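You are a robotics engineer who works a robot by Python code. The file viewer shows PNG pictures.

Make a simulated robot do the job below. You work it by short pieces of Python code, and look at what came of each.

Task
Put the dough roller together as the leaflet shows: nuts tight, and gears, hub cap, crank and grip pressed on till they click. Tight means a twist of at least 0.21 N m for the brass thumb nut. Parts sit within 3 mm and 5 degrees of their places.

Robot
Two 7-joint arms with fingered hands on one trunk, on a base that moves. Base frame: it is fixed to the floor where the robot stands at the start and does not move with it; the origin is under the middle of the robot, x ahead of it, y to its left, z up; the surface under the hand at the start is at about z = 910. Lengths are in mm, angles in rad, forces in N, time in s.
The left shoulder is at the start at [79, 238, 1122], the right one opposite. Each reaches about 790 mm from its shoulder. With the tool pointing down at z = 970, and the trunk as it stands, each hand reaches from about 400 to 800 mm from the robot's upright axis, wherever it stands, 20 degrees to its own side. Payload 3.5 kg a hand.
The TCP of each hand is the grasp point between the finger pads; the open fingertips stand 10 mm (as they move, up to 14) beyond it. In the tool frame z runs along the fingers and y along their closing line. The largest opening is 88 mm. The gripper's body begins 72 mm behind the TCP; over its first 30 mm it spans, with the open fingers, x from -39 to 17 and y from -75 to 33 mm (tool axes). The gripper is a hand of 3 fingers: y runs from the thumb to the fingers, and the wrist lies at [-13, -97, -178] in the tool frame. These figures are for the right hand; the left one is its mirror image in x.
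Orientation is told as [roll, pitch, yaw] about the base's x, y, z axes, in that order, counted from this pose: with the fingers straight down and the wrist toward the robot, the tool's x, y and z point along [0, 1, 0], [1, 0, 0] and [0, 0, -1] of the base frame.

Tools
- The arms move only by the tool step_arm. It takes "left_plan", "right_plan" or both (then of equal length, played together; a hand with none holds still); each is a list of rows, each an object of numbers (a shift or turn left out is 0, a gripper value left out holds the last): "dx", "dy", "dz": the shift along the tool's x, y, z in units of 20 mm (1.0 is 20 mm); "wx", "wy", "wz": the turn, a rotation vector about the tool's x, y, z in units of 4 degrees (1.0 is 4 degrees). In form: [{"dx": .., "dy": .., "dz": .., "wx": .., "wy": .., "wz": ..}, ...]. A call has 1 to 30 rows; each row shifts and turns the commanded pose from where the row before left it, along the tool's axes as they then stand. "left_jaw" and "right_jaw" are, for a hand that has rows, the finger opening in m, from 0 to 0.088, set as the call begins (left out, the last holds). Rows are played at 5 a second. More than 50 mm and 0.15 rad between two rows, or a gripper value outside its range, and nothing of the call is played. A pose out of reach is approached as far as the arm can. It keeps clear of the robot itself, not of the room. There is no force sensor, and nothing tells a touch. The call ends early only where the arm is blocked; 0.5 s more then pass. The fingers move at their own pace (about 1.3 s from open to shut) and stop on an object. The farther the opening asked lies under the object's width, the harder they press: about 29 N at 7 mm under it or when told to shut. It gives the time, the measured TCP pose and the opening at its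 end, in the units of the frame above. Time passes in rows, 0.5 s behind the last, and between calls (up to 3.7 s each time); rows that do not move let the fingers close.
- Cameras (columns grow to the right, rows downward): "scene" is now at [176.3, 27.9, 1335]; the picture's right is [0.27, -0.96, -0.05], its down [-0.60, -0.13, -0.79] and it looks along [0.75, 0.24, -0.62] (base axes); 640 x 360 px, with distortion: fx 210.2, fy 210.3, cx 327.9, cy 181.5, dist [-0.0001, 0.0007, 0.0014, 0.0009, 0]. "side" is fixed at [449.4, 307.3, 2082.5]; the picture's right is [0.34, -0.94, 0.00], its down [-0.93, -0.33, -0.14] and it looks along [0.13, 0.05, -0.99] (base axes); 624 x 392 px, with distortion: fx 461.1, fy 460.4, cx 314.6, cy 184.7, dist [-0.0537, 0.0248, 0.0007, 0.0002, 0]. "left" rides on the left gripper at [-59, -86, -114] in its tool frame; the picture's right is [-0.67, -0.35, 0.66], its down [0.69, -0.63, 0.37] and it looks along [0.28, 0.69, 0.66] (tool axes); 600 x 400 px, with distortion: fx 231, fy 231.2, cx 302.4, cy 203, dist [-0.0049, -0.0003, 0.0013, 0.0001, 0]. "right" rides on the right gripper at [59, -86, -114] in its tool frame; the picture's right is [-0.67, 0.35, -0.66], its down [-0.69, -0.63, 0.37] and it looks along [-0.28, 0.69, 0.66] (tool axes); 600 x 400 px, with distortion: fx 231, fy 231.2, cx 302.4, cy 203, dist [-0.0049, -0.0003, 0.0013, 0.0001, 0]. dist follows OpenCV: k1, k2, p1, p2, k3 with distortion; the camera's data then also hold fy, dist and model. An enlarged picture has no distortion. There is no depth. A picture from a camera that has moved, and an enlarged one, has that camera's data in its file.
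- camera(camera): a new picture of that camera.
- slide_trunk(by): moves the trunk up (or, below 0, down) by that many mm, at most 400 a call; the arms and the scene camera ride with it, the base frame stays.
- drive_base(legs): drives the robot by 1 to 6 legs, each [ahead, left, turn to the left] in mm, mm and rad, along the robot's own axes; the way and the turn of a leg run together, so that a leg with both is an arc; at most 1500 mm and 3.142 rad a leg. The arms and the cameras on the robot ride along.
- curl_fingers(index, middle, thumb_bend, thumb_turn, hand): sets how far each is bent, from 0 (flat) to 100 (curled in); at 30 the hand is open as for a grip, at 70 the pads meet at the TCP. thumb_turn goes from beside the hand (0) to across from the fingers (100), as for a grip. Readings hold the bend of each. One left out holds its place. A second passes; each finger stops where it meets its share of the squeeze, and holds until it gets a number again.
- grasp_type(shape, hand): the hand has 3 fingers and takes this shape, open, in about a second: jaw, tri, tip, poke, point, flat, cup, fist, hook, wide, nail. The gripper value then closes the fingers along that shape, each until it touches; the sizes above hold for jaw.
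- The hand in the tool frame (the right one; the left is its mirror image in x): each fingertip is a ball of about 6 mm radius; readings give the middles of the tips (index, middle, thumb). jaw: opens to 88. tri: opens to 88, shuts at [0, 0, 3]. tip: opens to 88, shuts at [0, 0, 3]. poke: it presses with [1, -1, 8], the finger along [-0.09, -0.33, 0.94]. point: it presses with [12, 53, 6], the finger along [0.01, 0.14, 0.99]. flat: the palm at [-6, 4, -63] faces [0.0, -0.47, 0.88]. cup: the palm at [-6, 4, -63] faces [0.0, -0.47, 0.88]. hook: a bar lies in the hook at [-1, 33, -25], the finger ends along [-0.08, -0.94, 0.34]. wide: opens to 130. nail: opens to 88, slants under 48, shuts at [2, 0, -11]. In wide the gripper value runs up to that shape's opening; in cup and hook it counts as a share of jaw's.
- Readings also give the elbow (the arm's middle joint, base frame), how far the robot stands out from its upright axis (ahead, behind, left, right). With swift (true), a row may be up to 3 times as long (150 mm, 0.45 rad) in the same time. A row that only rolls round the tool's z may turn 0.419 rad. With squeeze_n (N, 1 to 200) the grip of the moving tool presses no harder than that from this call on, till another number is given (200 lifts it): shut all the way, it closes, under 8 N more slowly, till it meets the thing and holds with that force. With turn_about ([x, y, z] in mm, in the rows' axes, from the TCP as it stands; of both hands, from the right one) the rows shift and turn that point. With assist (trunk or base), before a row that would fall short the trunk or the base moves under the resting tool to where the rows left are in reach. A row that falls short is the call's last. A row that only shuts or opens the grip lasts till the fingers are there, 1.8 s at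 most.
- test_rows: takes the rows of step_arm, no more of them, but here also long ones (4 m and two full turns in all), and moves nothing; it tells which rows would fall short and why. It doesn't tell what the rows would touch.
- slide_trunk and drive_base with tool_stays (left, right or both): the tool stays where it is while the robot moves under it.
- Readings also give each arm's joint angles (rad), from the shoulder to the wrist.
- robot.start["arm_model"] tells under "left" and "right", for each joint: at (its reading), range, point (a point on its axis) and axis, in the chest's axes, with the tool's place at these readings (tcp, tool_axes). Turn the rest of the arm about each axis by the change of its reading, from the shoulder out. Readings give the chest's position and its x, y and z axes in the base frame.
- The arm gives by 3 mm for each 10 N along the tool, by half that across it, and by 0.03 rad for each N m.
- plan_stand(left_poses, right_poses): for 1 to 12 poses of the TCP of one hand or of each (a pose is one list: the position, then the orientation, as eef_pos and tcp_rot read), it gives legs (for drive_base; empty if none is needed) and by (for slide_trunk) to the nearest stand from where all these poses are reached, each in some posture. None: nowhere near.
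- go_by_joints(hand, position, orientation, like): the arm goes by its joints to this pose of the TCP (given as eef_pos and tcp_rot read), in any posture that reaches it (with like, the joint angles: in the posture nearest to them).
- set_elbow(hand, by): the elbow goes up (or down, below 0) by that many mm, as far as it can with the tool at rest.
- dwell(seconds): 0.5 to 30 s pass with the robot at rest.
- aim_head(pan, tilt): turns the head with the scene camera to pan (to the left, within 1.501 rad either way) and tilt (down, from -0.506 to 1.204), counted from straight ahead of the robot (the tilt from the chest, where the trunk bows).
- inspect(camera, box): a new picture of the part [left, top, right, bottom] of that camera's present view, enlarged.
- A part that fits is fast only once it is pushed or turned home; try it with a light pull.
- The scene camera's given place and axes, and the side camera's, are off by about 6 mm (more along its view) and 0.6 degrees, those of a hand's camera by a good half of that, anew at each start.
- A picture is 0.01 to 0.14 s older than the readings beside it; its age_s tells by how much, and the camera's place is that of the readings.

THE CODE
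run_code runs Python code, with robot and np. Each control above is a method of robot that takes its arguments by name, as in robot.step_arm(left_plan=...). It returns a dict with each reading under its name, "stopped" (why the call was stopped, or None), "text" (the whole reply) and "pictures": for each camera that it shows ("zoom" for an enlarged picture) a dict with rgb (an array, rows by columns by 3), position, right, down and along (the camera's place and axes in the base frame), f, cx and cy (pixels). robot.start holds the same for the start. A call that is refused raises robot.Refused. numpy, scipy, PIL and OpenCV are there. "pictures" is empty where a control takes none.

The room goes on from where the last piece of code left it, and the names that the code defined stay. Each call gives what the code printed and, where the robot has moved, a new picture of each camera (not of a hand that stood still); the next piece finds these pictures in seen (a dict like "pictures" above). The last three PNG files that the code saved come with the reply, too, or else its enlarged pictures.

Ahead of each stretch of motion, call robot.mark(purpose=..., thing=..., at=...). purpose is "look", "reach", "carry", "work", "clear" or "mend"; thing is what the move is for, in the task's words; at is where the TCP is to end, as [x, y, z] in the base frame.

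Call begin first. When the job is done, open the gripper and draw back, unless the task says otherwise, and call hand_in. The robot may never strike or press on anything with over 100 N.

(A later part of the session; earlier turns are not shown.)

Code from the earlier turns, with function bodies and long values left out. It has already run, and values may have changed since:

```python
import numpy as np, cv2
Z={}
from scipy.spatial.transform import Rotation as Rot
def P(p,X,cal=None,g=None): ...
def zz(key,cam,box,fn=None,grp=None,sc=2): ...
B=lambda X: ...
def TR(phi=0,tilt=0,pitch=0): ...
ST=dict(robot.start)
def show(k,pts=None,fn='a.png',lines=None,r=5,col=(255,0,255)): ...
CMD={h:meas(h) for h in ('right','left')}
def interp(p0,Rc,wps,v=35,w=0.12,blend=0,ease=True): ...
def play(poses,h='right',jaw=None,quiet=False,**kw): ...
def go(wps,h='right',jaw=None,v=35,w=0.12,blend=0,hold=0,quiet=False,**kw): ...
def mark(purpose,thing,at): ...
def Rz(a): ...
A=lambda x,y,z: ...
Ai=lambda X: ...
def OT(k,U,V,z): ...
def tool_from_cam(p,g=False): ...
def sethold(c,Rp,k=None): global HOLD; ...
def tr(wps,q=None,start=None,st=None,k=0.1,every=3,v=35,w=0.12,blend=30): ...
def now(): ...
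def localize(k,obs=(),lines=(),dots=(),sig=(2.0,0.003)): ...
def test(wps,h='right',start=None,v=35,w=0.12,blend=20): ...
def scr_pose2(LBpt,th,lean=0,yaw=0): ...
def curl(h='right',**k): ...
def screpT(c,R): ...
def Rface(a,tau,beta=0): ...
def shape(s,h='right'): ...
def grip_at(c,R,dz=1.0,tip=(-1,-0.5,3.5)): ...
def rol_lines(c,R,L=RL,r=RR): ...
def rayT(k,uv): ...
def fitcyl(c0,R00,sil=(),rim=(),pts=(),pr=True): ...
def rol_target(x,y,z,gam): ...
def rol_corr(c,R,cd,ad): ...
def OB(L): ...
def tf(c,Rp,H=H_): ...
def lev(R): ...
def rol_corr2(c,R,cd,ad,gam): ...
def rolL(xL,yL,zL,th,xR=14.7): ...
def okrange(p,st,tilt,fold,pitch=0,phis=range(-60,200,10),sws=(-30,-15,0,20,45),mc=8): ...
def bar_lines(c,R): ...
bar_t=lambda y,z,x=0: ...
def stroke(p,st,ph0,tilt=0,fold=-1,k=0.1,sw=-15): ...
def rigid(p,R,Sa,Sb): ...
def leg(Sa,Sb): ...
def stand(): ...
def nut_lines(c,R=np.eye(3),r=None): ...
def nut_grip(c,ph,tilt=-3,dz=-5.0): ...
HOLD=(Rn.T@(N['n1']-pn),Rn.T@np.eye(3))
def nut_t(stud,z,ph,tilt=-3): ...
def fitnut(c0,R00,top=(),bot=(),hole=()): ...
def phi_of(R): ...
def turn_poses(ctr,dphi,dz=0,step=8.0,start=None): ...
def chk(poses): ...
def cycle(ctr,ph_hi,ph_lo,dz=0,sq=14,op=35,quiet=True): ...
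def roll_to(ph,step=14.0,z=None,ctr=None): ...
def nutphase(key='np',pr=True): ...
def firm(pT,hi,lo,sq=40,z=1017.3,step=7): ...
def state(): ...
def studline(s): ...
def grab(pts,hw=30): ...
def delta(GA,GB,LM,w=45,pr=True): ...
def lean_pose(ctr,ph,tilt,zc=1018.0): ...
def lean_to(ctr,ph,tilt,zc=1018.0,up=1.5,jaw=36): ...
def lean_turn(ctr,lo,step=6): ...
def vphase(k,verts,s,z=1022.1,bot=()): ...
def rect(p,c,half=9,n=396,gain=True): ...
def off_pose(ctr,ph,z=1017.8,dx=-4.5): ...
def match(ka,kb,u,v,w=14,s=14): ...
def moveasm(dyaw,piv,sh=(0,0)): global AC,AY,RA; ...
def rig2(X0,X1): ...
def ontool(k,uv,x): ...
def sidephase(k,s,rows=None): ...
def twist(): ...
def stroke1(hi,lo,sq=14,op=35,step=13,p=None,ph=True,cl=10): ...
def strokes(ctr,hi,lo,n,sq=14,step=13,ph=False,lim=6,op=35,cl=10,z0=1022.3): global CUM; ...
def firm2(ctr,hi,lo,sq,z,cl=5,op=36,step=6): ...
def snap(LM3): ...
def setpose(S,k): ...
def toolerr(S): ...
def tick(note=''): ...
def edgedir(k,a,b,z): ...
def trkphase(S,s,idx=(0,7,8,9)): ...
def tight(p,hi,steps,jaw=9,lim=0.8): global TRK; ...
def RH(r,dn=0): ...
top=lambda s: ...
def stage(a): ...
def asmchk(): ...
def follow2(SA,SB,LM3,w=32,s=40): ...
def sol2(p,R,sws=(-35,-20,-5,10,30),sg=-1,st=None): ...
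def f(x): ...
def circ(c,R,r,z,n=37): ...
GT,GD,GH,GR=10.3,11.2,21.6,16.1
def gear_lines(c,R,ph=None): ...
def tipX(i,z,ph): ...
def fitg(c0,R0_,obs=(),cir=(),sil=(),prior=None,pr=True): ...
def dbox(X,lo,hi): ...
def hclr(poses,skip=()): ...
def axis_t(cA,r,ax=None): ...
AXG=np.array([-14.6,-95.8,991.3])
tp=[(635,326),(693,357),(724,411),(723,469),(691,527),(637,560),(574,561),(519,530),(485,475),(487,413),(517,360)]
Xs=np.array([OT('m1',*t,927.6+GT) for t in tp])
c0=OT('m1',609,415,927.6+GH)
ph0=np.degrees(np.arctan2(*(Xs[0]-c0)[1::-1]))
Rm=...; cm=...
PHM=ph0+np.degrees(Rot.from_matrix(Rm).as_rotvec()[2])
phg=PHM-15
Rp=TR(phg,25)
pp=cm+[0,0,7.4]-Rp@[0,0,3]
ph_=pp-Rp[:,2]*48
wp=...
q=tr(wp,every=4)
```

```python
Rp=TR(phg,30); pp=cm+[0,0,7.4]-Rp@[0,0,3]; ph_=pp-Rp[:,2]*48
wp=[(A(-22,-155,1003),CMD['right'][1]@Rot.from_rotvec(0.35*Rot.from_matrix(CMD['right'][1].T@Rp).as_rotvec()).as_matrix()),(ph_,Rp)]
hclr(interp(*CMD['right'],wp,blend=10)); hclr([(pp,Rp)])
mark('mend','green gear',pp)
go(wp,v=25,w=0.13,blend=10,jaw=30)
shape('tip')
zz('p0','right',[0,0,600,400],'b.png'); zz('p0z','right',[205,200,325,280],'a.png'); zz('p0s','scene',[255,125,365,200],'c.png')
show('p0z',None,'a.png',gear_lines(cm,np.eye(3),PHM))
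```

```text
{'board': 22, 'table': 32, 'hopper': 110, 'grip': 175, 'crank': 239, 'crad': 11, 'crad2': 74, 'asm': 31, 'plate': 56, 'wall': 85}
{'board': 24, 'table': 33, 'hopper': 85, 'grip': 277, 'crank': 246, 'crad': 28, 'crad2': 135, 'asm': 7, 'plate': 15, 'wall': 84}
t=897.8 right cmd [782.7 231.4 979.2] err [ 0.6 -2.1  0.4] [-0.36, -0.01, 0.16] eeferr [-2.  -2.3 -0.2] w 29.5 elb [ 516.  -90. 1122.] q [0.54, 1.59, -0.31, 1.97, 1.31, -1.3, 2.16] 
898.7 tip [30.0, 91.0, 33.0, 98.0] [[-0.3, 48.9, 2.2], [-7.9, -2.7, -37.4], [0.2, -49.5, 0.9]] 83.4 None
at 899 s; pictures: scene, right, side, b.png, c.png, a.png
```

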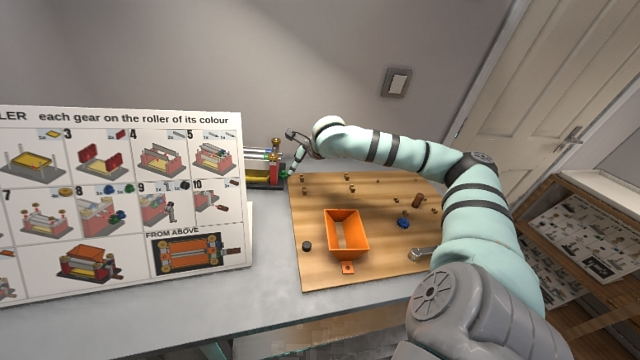

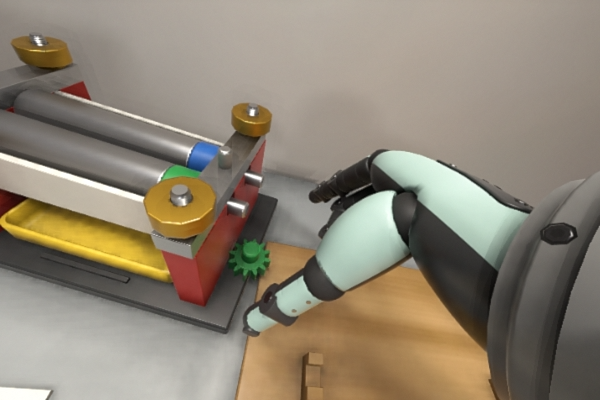

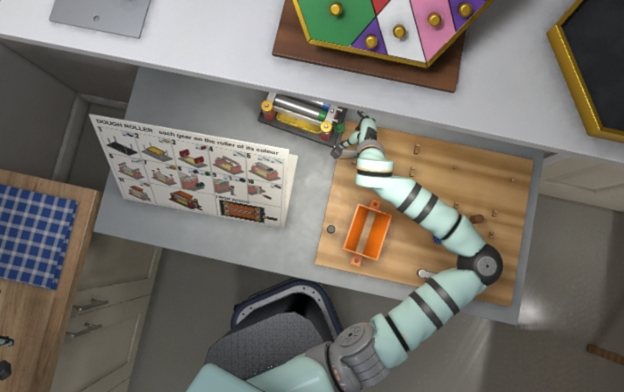

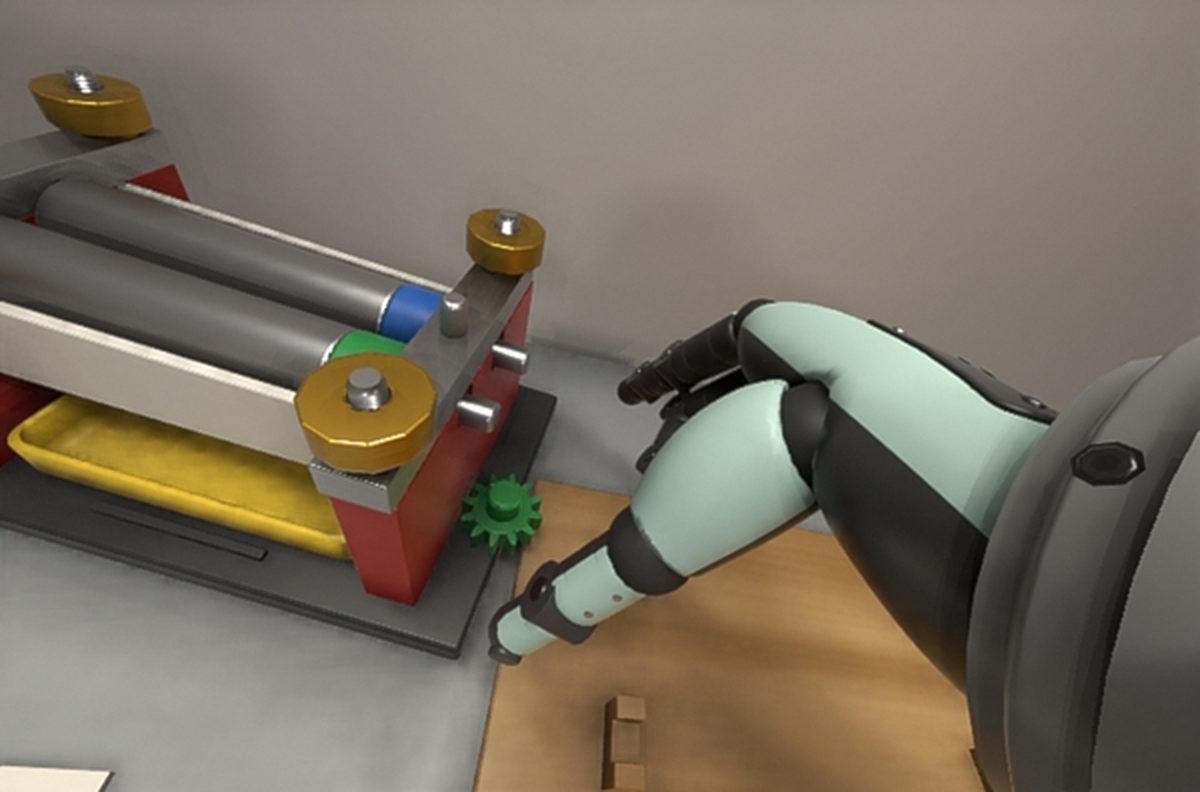

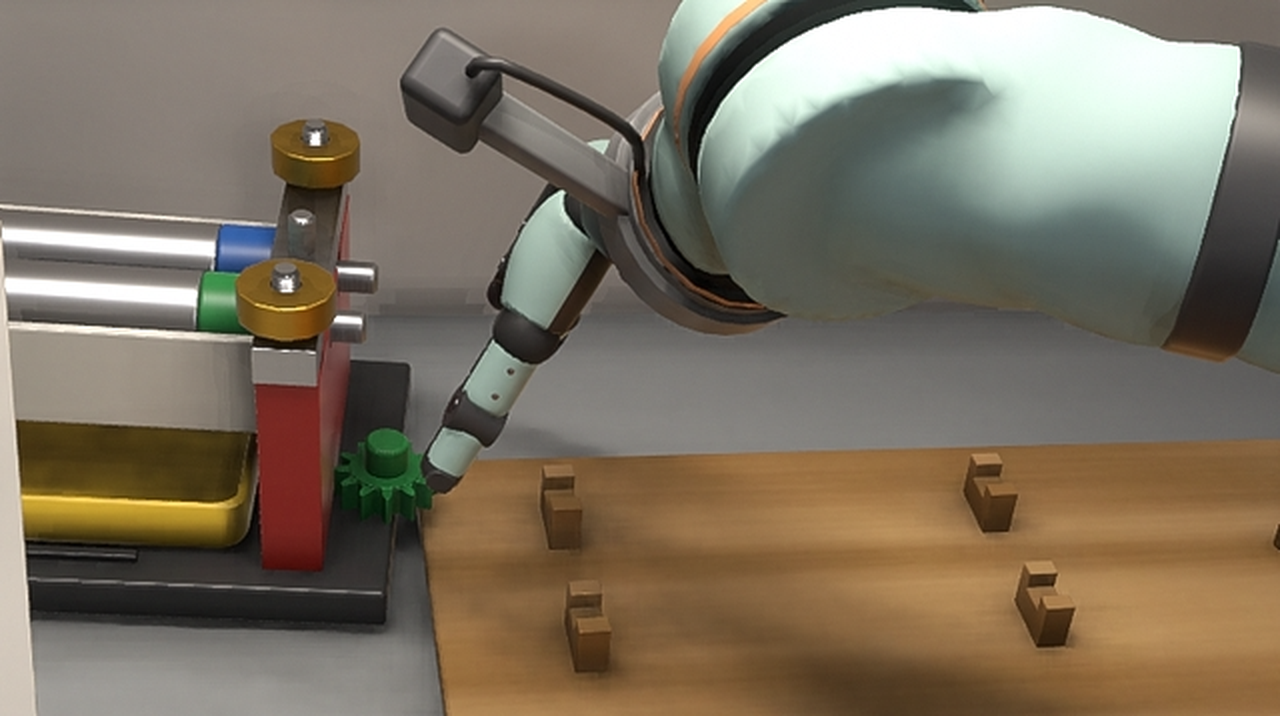

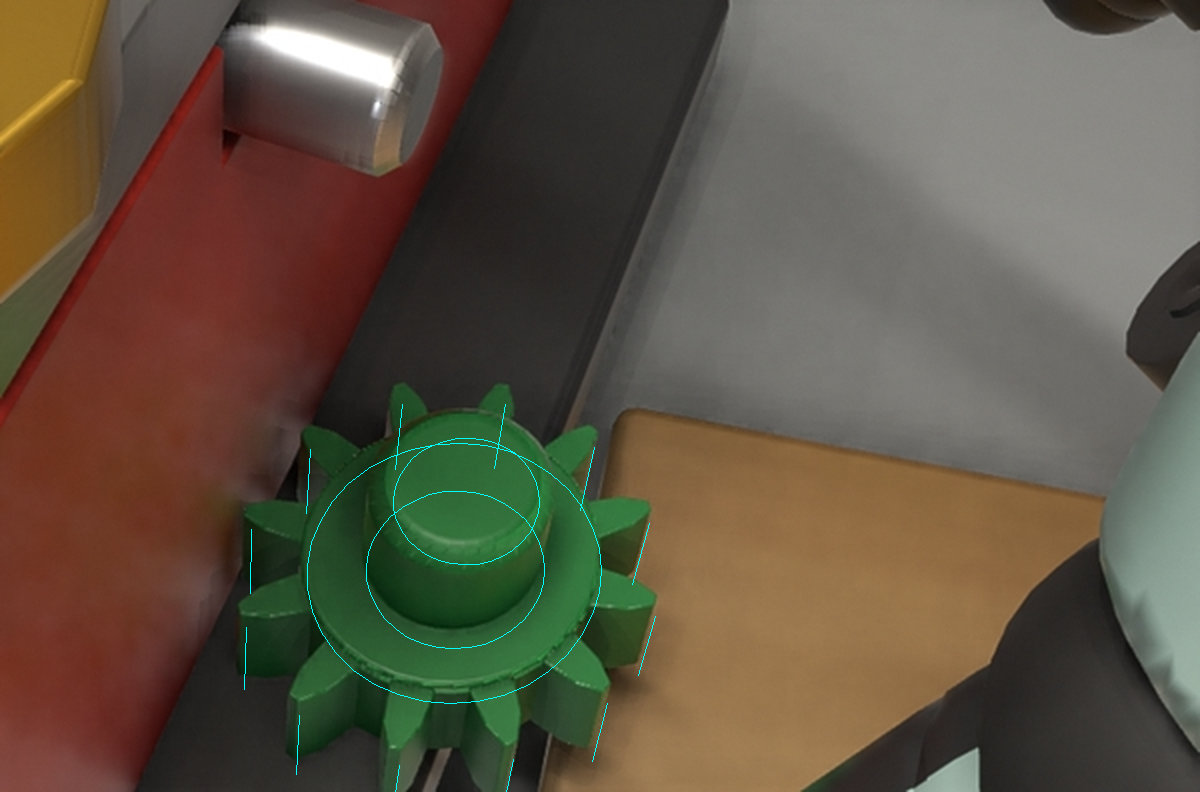

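```python
def assign(k,c,R,ph,tops=(),bots=(),off=(0,0)):
    ob=[]
    for L,z in ((tops,GT),(bots,0)):
        Q=np.array([P(Z[k],B(c+R@tipX(i,z,ph))) for i in range(12)])+off
        for uv in L: i=int(np.argmin(np.linalg.norm(Q-uv,axis=1))); ob.append((k,uv,tipX(i,z,ph)))
    return ob
ob=assign('p0z',cm,np.eye(3),PHM,tops=[(401,384),(503,385),(594,429),(648,504),(654,598),(606,691),(508,741),(392,747),(293,698),(240,607),(245,509),(307,429)],bots=[(290,753),(593,745),(640,662)],off=(-3,-20))+[('p0z',(463,478),[0,0,GH])]
localize('p0z',obs=[(k,uv,cm+np.array(X)) for k,uv,X in ob]+[('p0',(367,380),top('FR')),('p0',(507,214),top('RR')),('p0',(78,70),top('RL'))],sig=(3,0.006))
p,R=tool_from_cam('p0z',True); e=p-CMD['right'][0]; print(e,np.degrees(Rot.from_matrix(R@CMD['right'][1].T).as_rotvec()))
go([(pp-Rp[:,2]*9-0.7*e,Rp)],v=14,jaw=44,hold=2)
zz('p1','right',[235,195,340,265],'a.png'); show('p1',None,'a.png',gear_lines(cm,np.eye(3),PHM)); zz('p1s','scene',[255,140,325,200],'c.png'); print(ST['right_fingertips'])
```

```text
loc [-0.1 -1.6 -1.7] [0.14, 0.13, 0.42] res [-0.  1.  1.  1. -1.  0.  0.  2. -0.  1. -2. -5.  1.  1.  2. -1.  1. -2.  1.  1.  3.  0.  0.  0.  1.  3. -4. -0. -3. -3.  0.  2. -4. -3.  2. -2. -1. -2.]
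[ 0.5 -2.9 -1.6] [-0.1  0.2  0.5]
t=900.4 right cmd [788.2 252.  946.6] err [-2.2 -3.2 -0.4] [-0.36, 0.11, 0.13] eeferr [-3.7 -3.5 -0.4] w 43.3 elb [ 528.  -74. 1090.] q [0.58, 1.46, -0.38, 1.94, 1.2, -1.34, 2.19] 
[[-0.1, 28.1, 3.6], [-8.7, -3.9, -39.4], [0.0, -28.5, 2.9]]
at 900 s; pictures: scene, right, side, a.png, c.png
```

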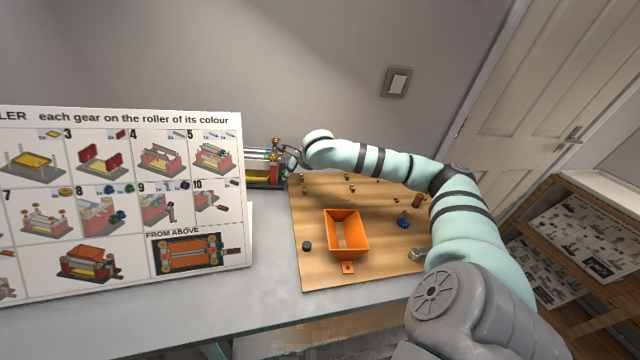

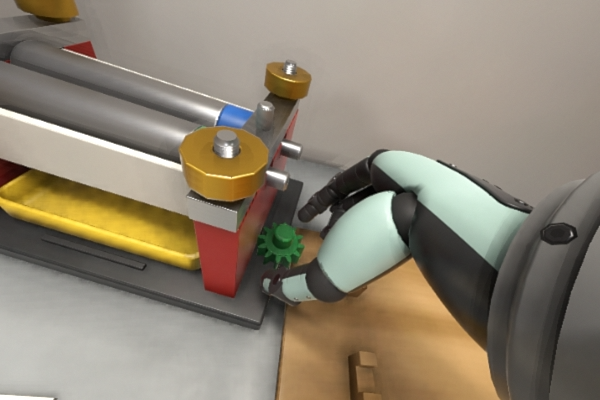

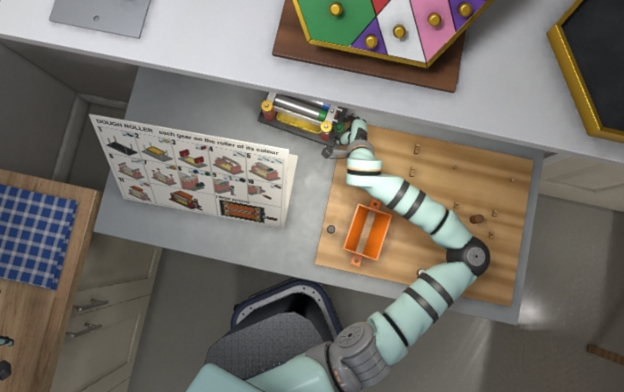

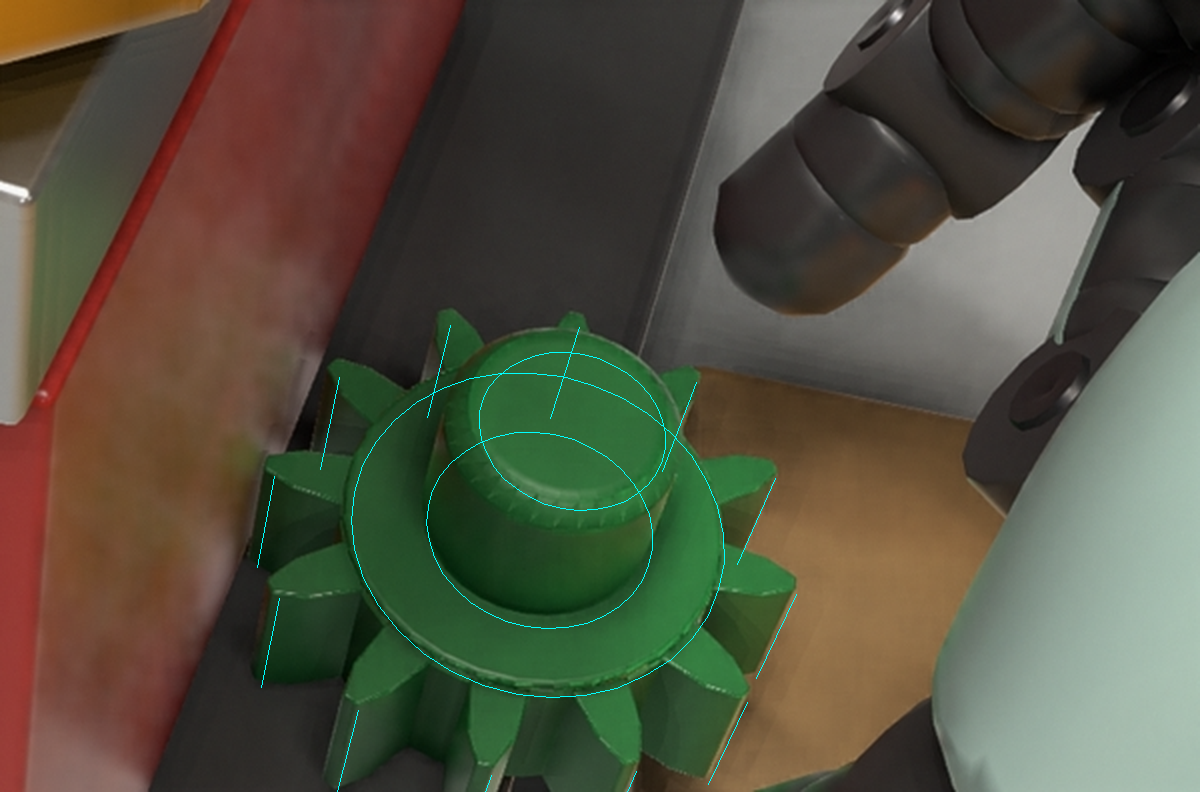

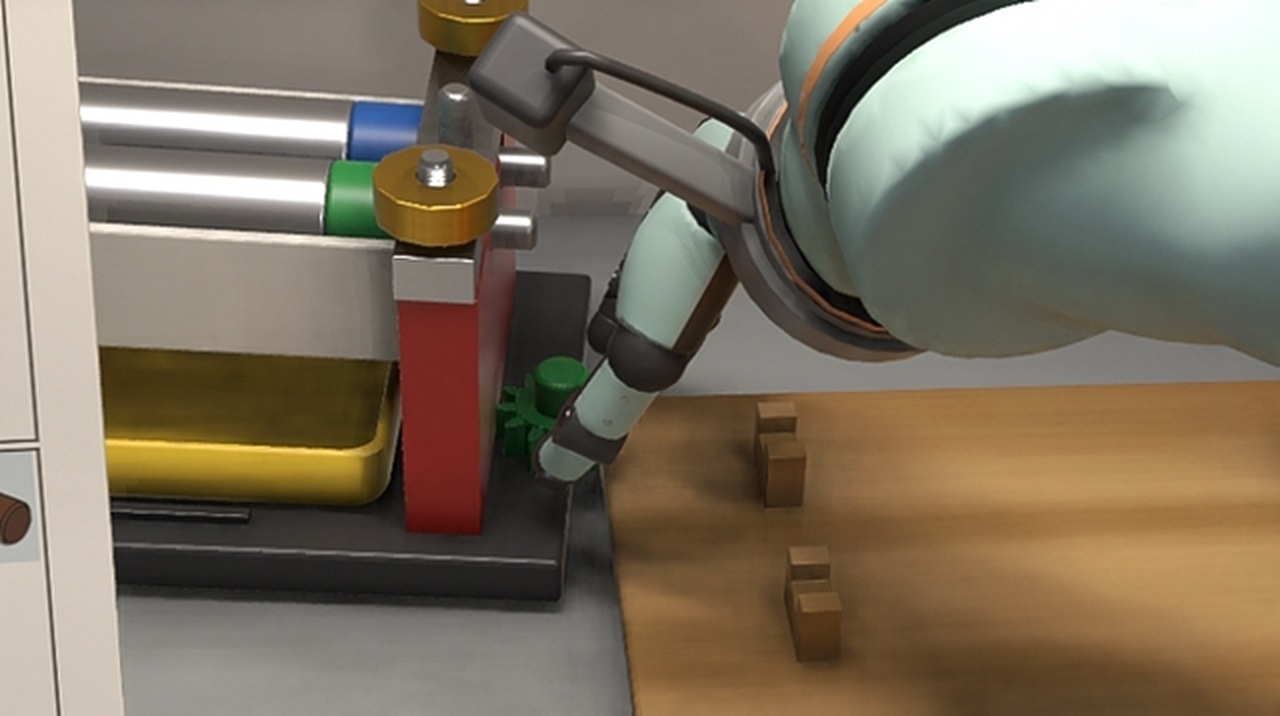

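```python
ob=assign('p1',cm,np.eye(3),PHM,tops=[(447,310),(573,313),(696,370),(774,464),(793,583),(745,695),(629,764),(484,765),(350,700),(271,590),(267,461),(333,363)],bots=[(328,784),(706,777),(254,676)],off=(-4,-14))+[('p1',(567,411),[0,0,GH])]
localize('p1',obs=[(k,uv,cm+np.array(X)) for k,uv,X in ob],sig=(3,0.004))
p,R=tool_from_cam('p1',True); d=cm+[0,0,7.2]-(p+R@[0,0,3.2]); print(d)
go([(CMD['right'][0]+d+[-0.5,-0.5,0],Rp)],v=5,hold=2)
zz('p2','right',[240,195,345,265],'a.png'); show('p2',None,'a.png',gear_lines(cm,np.eye(3),PHM))
```

```text
loc [ 0.9 -1.1 -1.9] [0.08, 0.14, 0.19] res [-1.  0.  3.  1. -2. -1. -0.  2.  2.  0. -0. -2.  2. -2.  0.  0. -1. -0. -1. -4. -1.  1. -0. -0. -0.  2. -0. -1. -1.  0.  1.  4.]
[ 3.2  6.1 -6.4]
t=901.3 right cmd [791.  257.6 940.1] err [-1.  -3.6  0.7] [-0.3, 0.0, 0.29] eeferr [-3.4 -3.8 -0.2] w 43.3 elb [ 534.  -66. 1081.] q [0.6, 1.43, -0.4, 1.92, 1.18, -1.35, 2.18]
at 901 s; pictures: scene, right, side, a.png
```

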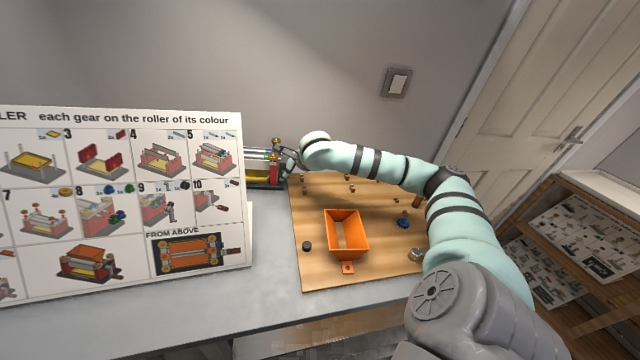

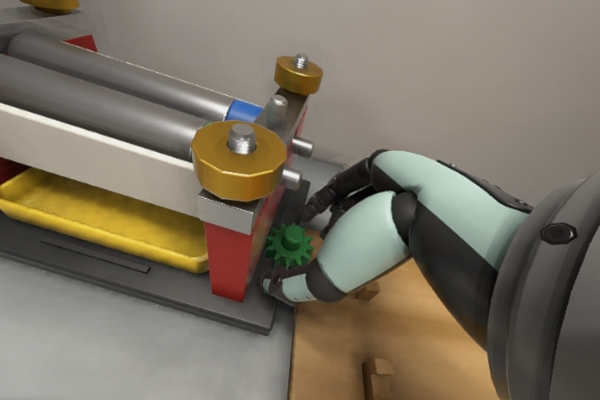

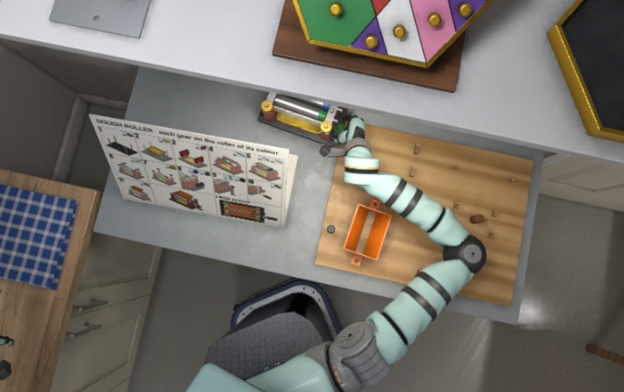

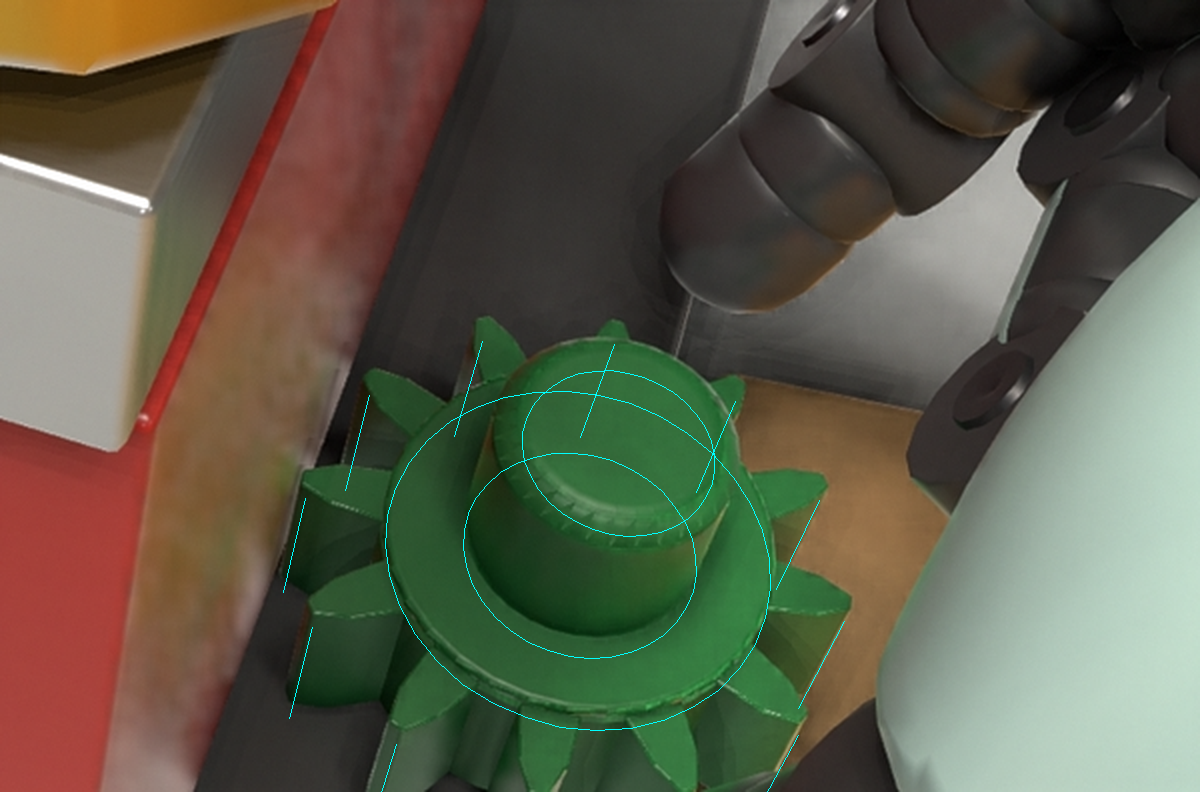

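```python
ob=assign('p2',cm,np.eye(3),PHM,tops=[(482,318),(614,321),(740,377),(825,480),(849,603),(804,716),(392,724),(310,611),(304,477),(368,372)],bots=[(291,695)],off=(2,-22))+[('p2',(620,428),[0,0,GH])]
localize('p2',obs=[(k,uv,cm+np.array(X)) for k,uv,X in ob],sig=(3,0.004))
p,R=tool_from_cam('p2',True); d=cm+[0,0,7.2]-(p+R@[0,0,3.2]); print(d,Rz(-phg)@d)
show('p2',{str(i):B(p+R@np.array(t)) for i,t in enumerate(ST['right_fingertips'])}|{'g+':B(p+R@[0,20.4,3.2]),'g-':B(p+R@[0,-20.4,3.2])},'a.png',gear_lines(cm,np.eye(3),PHM))
```

```text
loc [ 0.8 -0.8 -1.9] [0.16, 0.32, 0.04] res [ 1.  0.  2.  0. -1.  2. -1. -1.  1. -2. -2. -0.  3.  1.  0. -5. -1. -0.  0.  1. -3.  4.  0.  0.]
[-0.2  0.6 -0.9] [-0.4  0.5 -0.9]
at 901 s; pictures: a.png
```

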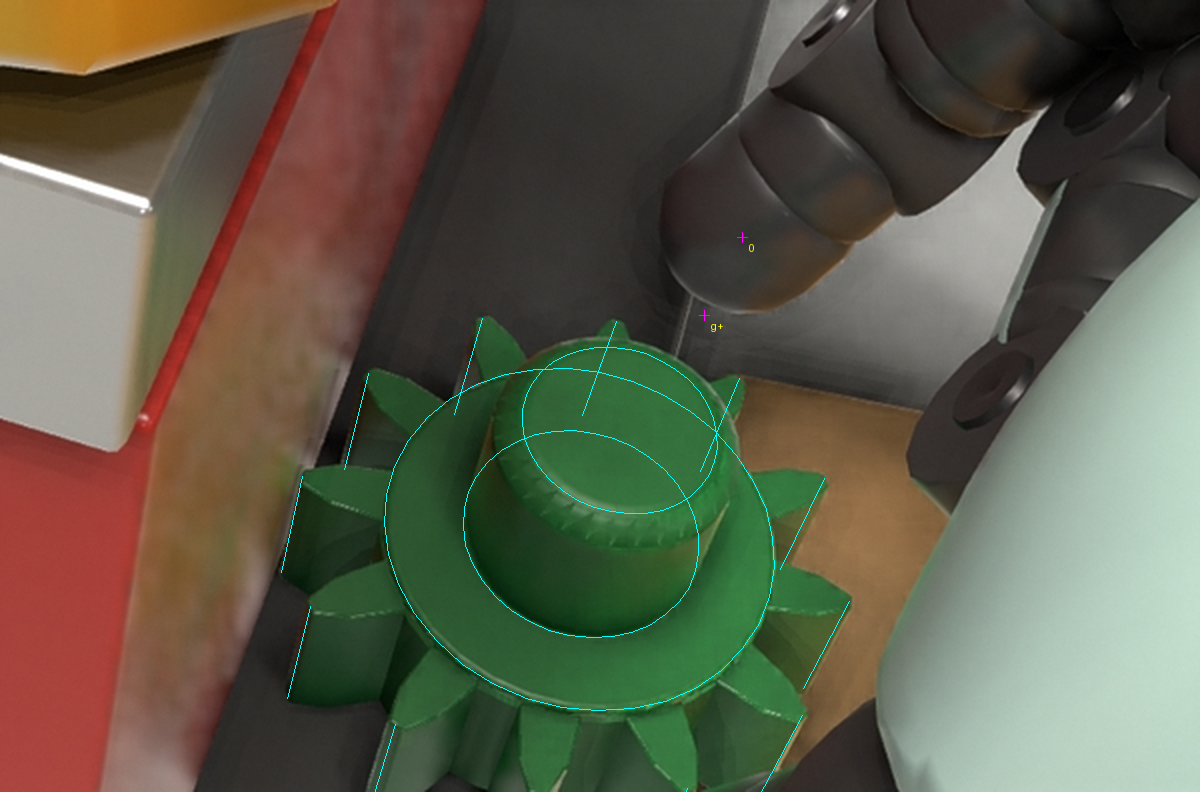

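```python
pq=CMD['right'][0]+[-0.2,0.4,-1.3]
play([(pq,Rp)]*5,jaw=15,squeeze_n=11); print(ST['right_fingertips'])
zz('p3','right',[240,195,345,265],'a.png'); zz('p3s','scene',[255,140,325,200],'c.png')
```

```text
t=902.8 right cmd [790.8 258.  938.8] err [-0.4 -3.9  2. ] [-0.27, -0.05, 0.27] eeferr [-2.8 -4.1  1.1] w 22.0 elb [ 532.  -64. 1084.] q [0.61, 1.43, -0.4, 1.92, 1.18, -1.35, 2.18] 
[[1.4, 15.6, 2.5], [-8.6, -3.1, -46.0], [1.1, -15.5, 2.3]]
at 903 s; pictures: scene, right, side, a.png, c.png
```

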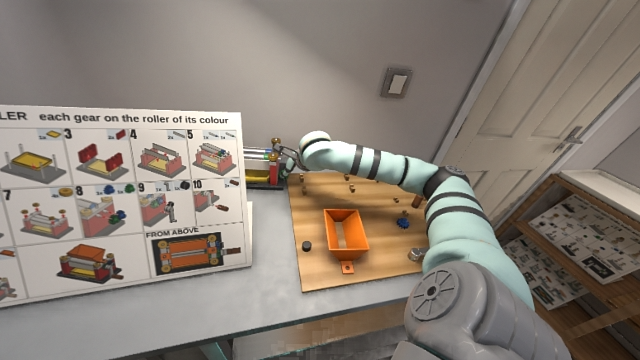

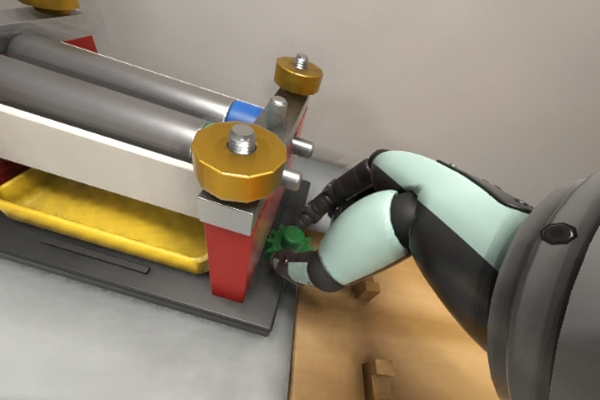

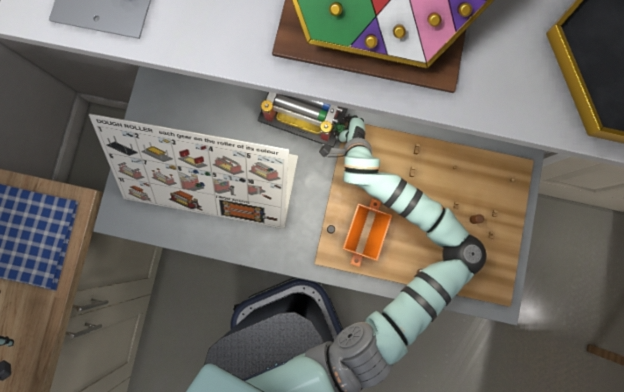

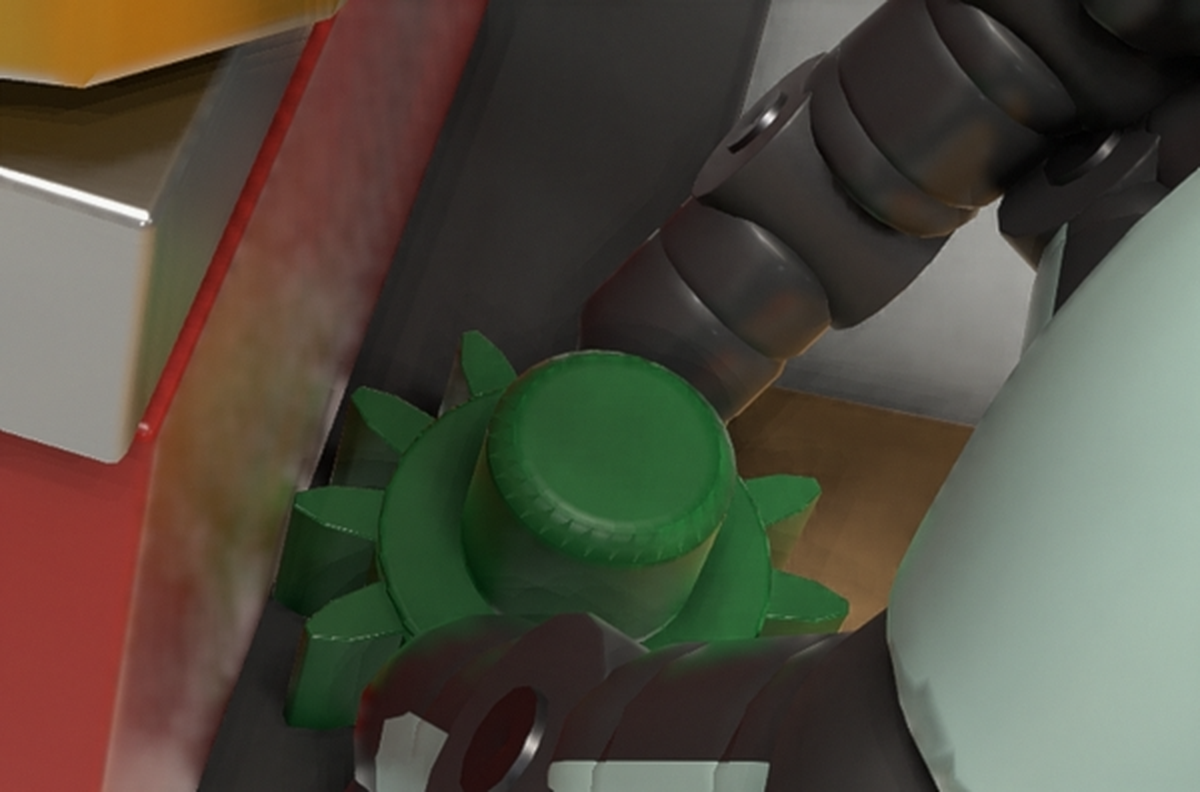

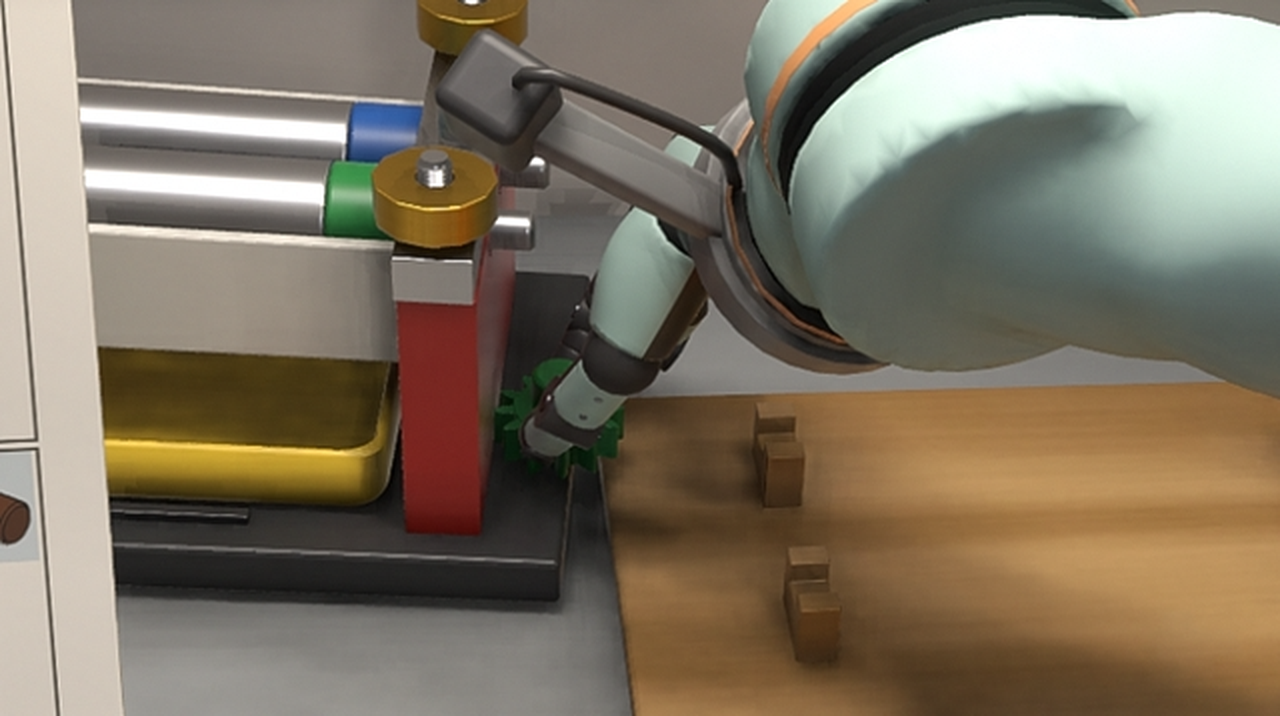

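```python
ob=assign('p3',cm,np.eye(3),PHM,tops=[(470,332),(356,390),(297,497),(308,630),(818,484),(848,608)],bots=[(287,716),(275,592)],off=(-5,-10))+[('p3',(616,440),[0,0,GH])]
c,Rq=fitg(cm,np.eye(3),ob,cir=[('p3',(380,540),11.3,GD-0.3),('p3',(771,570),11.3,GD-0.3),('p3',(464,525),6.85,GD)],prior=[3,3,3,5,5,8])
sethold(c,Rq,'p3'); print(HOLD[0],HOLD[1][:,2].round(3)); show('p3',None,'a.png',gear_lines(c,Rq,PHM))
for r in (70,85,100):
    pe,Re=axis_t(A(AXG[0],-116,AXG[2]),r); print('r',r,Ai(pe))
    wp=[(pq+RA@[0,-3,7],Rp),(pq+RA@[-3,-32,32],Rp),(pe+RA@[0,-16,4],Re),(pe,Re)]
    tr(wp,every=0); hclr(interp(*CMD['right'],wp,blend=8)[2:]); hclr([(pe+RA@[0,31,0],Re)])
```

```text
fit [789.8 256.3 929.8] [-0.05, -0.36, 1.84] sd [0.11, 0.03, 0.16, 0.16, 0.19, 0.12] res [ 1. -1.  2. -0. -0.  0.  1. -2.  0. -0. -0. -2. -1.  4.  1. -0.  1.  2.  0. -1.  4. -0.  0.  1. -0. -0.  0.]
[-3.8 -1.2 10.5] [ 0.5 -0.  -0.9]
r 70 [ -16.  -127.   989.5]
   17 [786. 230. 990.] [0.38, 0.42, 0.61, 2.02, 1.24, -1.59, 2.96] e 0.0 sw -77 elb [432.  50. 855.] clr -145
   maxerr 0.0 maxstep 0.26 minclr -145
{'board': 14, 'table': 24, 'hopper': 38, 'grip': 168, 'crank': 152, 'crad': 4, 'crad2': 73, 'asm': 37, 'plate': 34, 'wall': 98}
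{'board': 14, 'table': 24, 'hopper': 40, 'grip': 209, 'crank': 178, 'crad': 4, 'crad2': 97, 'asm': 12, 'plate': 9, 'wall': 123}
r 85 [ -16.4 -127.   989.9]
   19 [785. 231. 990.] [-0.47, 2.14, 0.12, 1.9, 2.11, 0.1, 2.87] e 0.0 sw 44 elb [ 493.  -63. 1248.] clr 91
   maxerr 0.018 maxstep 0.4 minclr 83
{'board': 17, 'table': 27, 'hopper': 71, 'grip': 180, 'crank': 180, 'crad': 7, 'crad2': 79, 'asm': 36, 'plate': 36, 'wall': 98}
{'board': 17, 'table': 27, 'hopper': 74, 'grip': 218, 'crank': 203, 'crad': 15, 'crad2': 111, 'asm': 12, 'plate': 12, 'wall': 133}
r 100 [ -16.7 -127.   990.4]
   20 [785. 231. 990.] [1.25, 1.88, -1.39, 1.88, 2.26, -0.42, 2.98] e 0.01 sw 25 elb [ 494.  -96. 1203.] clr 116
   maxerr 0.009 maxstep 0.75 minclr 83
{'board': 24, 'table': 34, 'hopper': 97, 'grip': 194, 'crank': 212, 'crad': 14, 'crad2': 84, 'asm': 36, 'plate': 39, 'wall': 98}
{'board': 24, 'table': 34, 'hopper': 100, 'grip': 230, 'crank': 233, 'crad': 27, 'crad2': 125, 'asm': 12, 'plate': 18, 'wall': 123}
at 903 s; pictures: a.png
```

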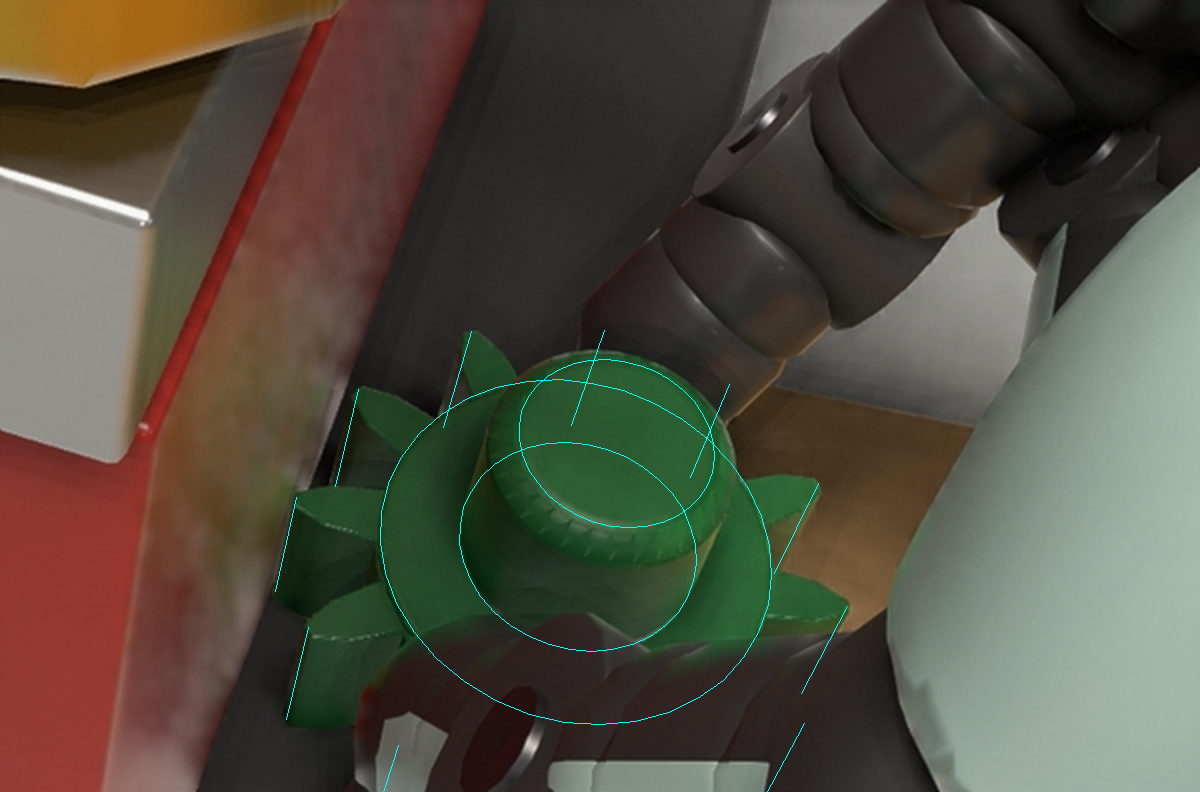

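```python
for r in (60,75,90,105):
    pe,Re=axis_t(A(AXG[0],-86,AXG[2]),r)
    for sg in (-1,1): print('r',r,sg); sol2(pe,Re,sws=(-20,-5,10,25),sg=sg)
```

```text
r 60 -1
     -20 [0.14, 1.15, 0.03, 2.0, 0.75, -0.68, -2.81] m 0.2 clr -11
     -5 [0.16, 1.37, -0.14, 2.0, 0.51, -0.56, -2.45] m 0.52 clr 37
     10 [0.29, 1.57, -0.41, 2.0, 0.18, -0.51, -1.96] m 0.51 clr 37
     25 [0.87, 1.74, -1.14, 2.03, -0.17, -0.55, -1.42] m 0.48 clr 37
r 60 1
     -20 [0.14, 1.15, 0.03, 1.99, -2.75, 0.69, -0.02] m 0.12 clr -11
     -5 [0.16, 1.37, -0.14, 2.0, -2.92, 0.56, 0.41] m -0.06 clr 37
     10 [0.29, 1.57, -0.41, 2.0, 3.07, 0.51, 0.92] m -0.2 clr 37
     25 [0.86, 1.74, -1.13, 2.03, 2.69, 0.55, 1.44] m 0.17 clr 37
r 75 -1
     -20 [0.19, 1.21, 0.07, 1.97, 1.16, -0.87, -2.81] m 0.19 clr 6
     -5 [0.2, 1.42, -0.09, 1.97, 1.06, -0.66, -2.64] m 0.36 clr 63
     10 [0.31, 1.63, -0.35, 1.98, 0.85, -0.47, -2.36] m 0.53 clr 71
     25 [1.09, 1.8, -1.3, 2.02, 0.33, -0.34, -1.77] m 0.5 clr 71
r 75 1
     -20 [0.19, 1.21, 0.07, 1.97, -2.44, 0.87, -0.12] m 0.42 clr 6
     -5 [0.2, 1.42, -0.09, 1.97, -2.42, 0.66, 0.16] m 0.44 clr 63
     10 [0.31, 1.63, -0.35, 1.98, -2.53, 0.47, 0.54] m 0.33 clr 71
     25 [1.09, 1.8, -1.29, 2.02, -2.98, 0.34, 1.2] m -0.12 clr 71
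r 90 -1
     -20 [0.27, 1.26, 0.07, 1.9, 1.52, -1.04, -2.77] m 0.23 clr 23
     -5 [0.28, 1.46, -0.09, 1.9, 1.53, -0.8, -2.75] m 0.25 clr 80
     10 [0.41, 1.67, -0.38, 1.91, 1.53, -0.54, -2.74] m 0.27 clr 100
     25 [1.51, 1.81, -1.66, 1.95, 1.43, -0.27, -2.67] m 0.33 clr 101
r 90 1
     -20 [0.27, 1.26, 0.07, 1.9, -2.18, 1.04, -0.19] m 0.61 clr 23
     -5 [0.28, 1.46, -0.09, 1.9, -2.03, 0.8, -0.03] m 0.61 clr 80
     10 [0.41, 1.67, -0.38, 1.91, -1.89, 0.54, 0.13] m 0.6 clr 100
     25 [1.5, 1.81, -1.65, 1.95, -1.84, 0.27, 0.33] m 0.57 clr 100
r 105 -1
     -20 [0.38, 1.3, 0.03, 1.79, 1.84, -1.22, -2.71] m 0.29 clr 39
     -5 [0.4, 1.5, -0.16, 1.79, 1.93, -0.96, -2.79] m 0.21 clr 93
     10 [0.6, 1.69, -0.52, 1.8, 2.06, -0.72, -2.93] m 0.08 clr 115
     25 [1.77, 1.79, -1.89, 1.83, 2.3, -0.47, 3.07] m -0.07 clr 115
r 105 1
     -20 [0.38, 1.3, 0.03, 1.79, -1.97, 1.21, -0.24] m 0.73 clr 39
     -5 [0.4, 1.5, -0.16, 1.79, -1.72, 0.96, -0.16] m 0.73 clr 93
     10 [0.6, 1.69, -0.52, 1.8, -1.45, 0.72, -0.16] m 0.71 clr 115
     25 [1.77, 1.79, -1.89, 1.83, -1.08, 0.46, -0.31] m 0.67 clr 115
at 903 s; pictures: none, as the robot has not moved
```

```python
cs=np.array([762,158,919.7]); dlt=cs-cm
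wp=[(pq+RA@[0,-3,7],Rp),(pq+RA@[-3,-25,12],Rp),(pq+dlt+[2,18,20],Rp),(pq+dlt+[0,0,6],Rp)]
tr(wp,every=0); hclr(interp(*CMD['right'],wp,v=12,blend=6)[1:])
mark('mend','green gear',pq+dlt)
go(wp,v=15,blend=6,hold=2); print(ST['right_fingertips'])
zz('p4','right',[240,195,345,265],'a.png'); zz('p4s','scene',[275,150,345,210],'c.png')
p,R=now(); show('p4',None,'a.png',gear_lines(p+R@HOLD[0],R@HOLD[1],PHM)); print(p+R@HOLD[0])
```

```text
4 [762. 160. 937.] [-0.29, 1.83, 0.18, 2.0, 1.1, -0.85, 2.22] e 0.0 sw 21 elb [ 474. -119. 1183.] clr 99
   maxerr 0.0 maxstep 0.35 minclr 84
{'board': 22, 'table': 32, 'hopper': 64, 'grip': 191, 'crank': 174, 'crad': 25, 'crad2': 57, 'asm': 16, 'plate': 27, 'wall': 85}
t=905.2 right cmd [762.4 160.3 936.9] err [ 1.1 -1.7  0.4] [-0.29, 0.07, 0.23] eeferr [-0.9 -0.9 -0. ] w 15.9 elb [ 478.  -93. 1238.] q [-0.04, 2.03, -0.22, 2.02, 0.98, -0.65, 2.39] 
[[0.5, 14.4, 2.7], [-6.6, -3.3, -39.8], [-0.2, -14.2, 2.2]]
[763.  160.8 926.4]
at 905 s; pictures: scene, right, side, c.png, a.png
```

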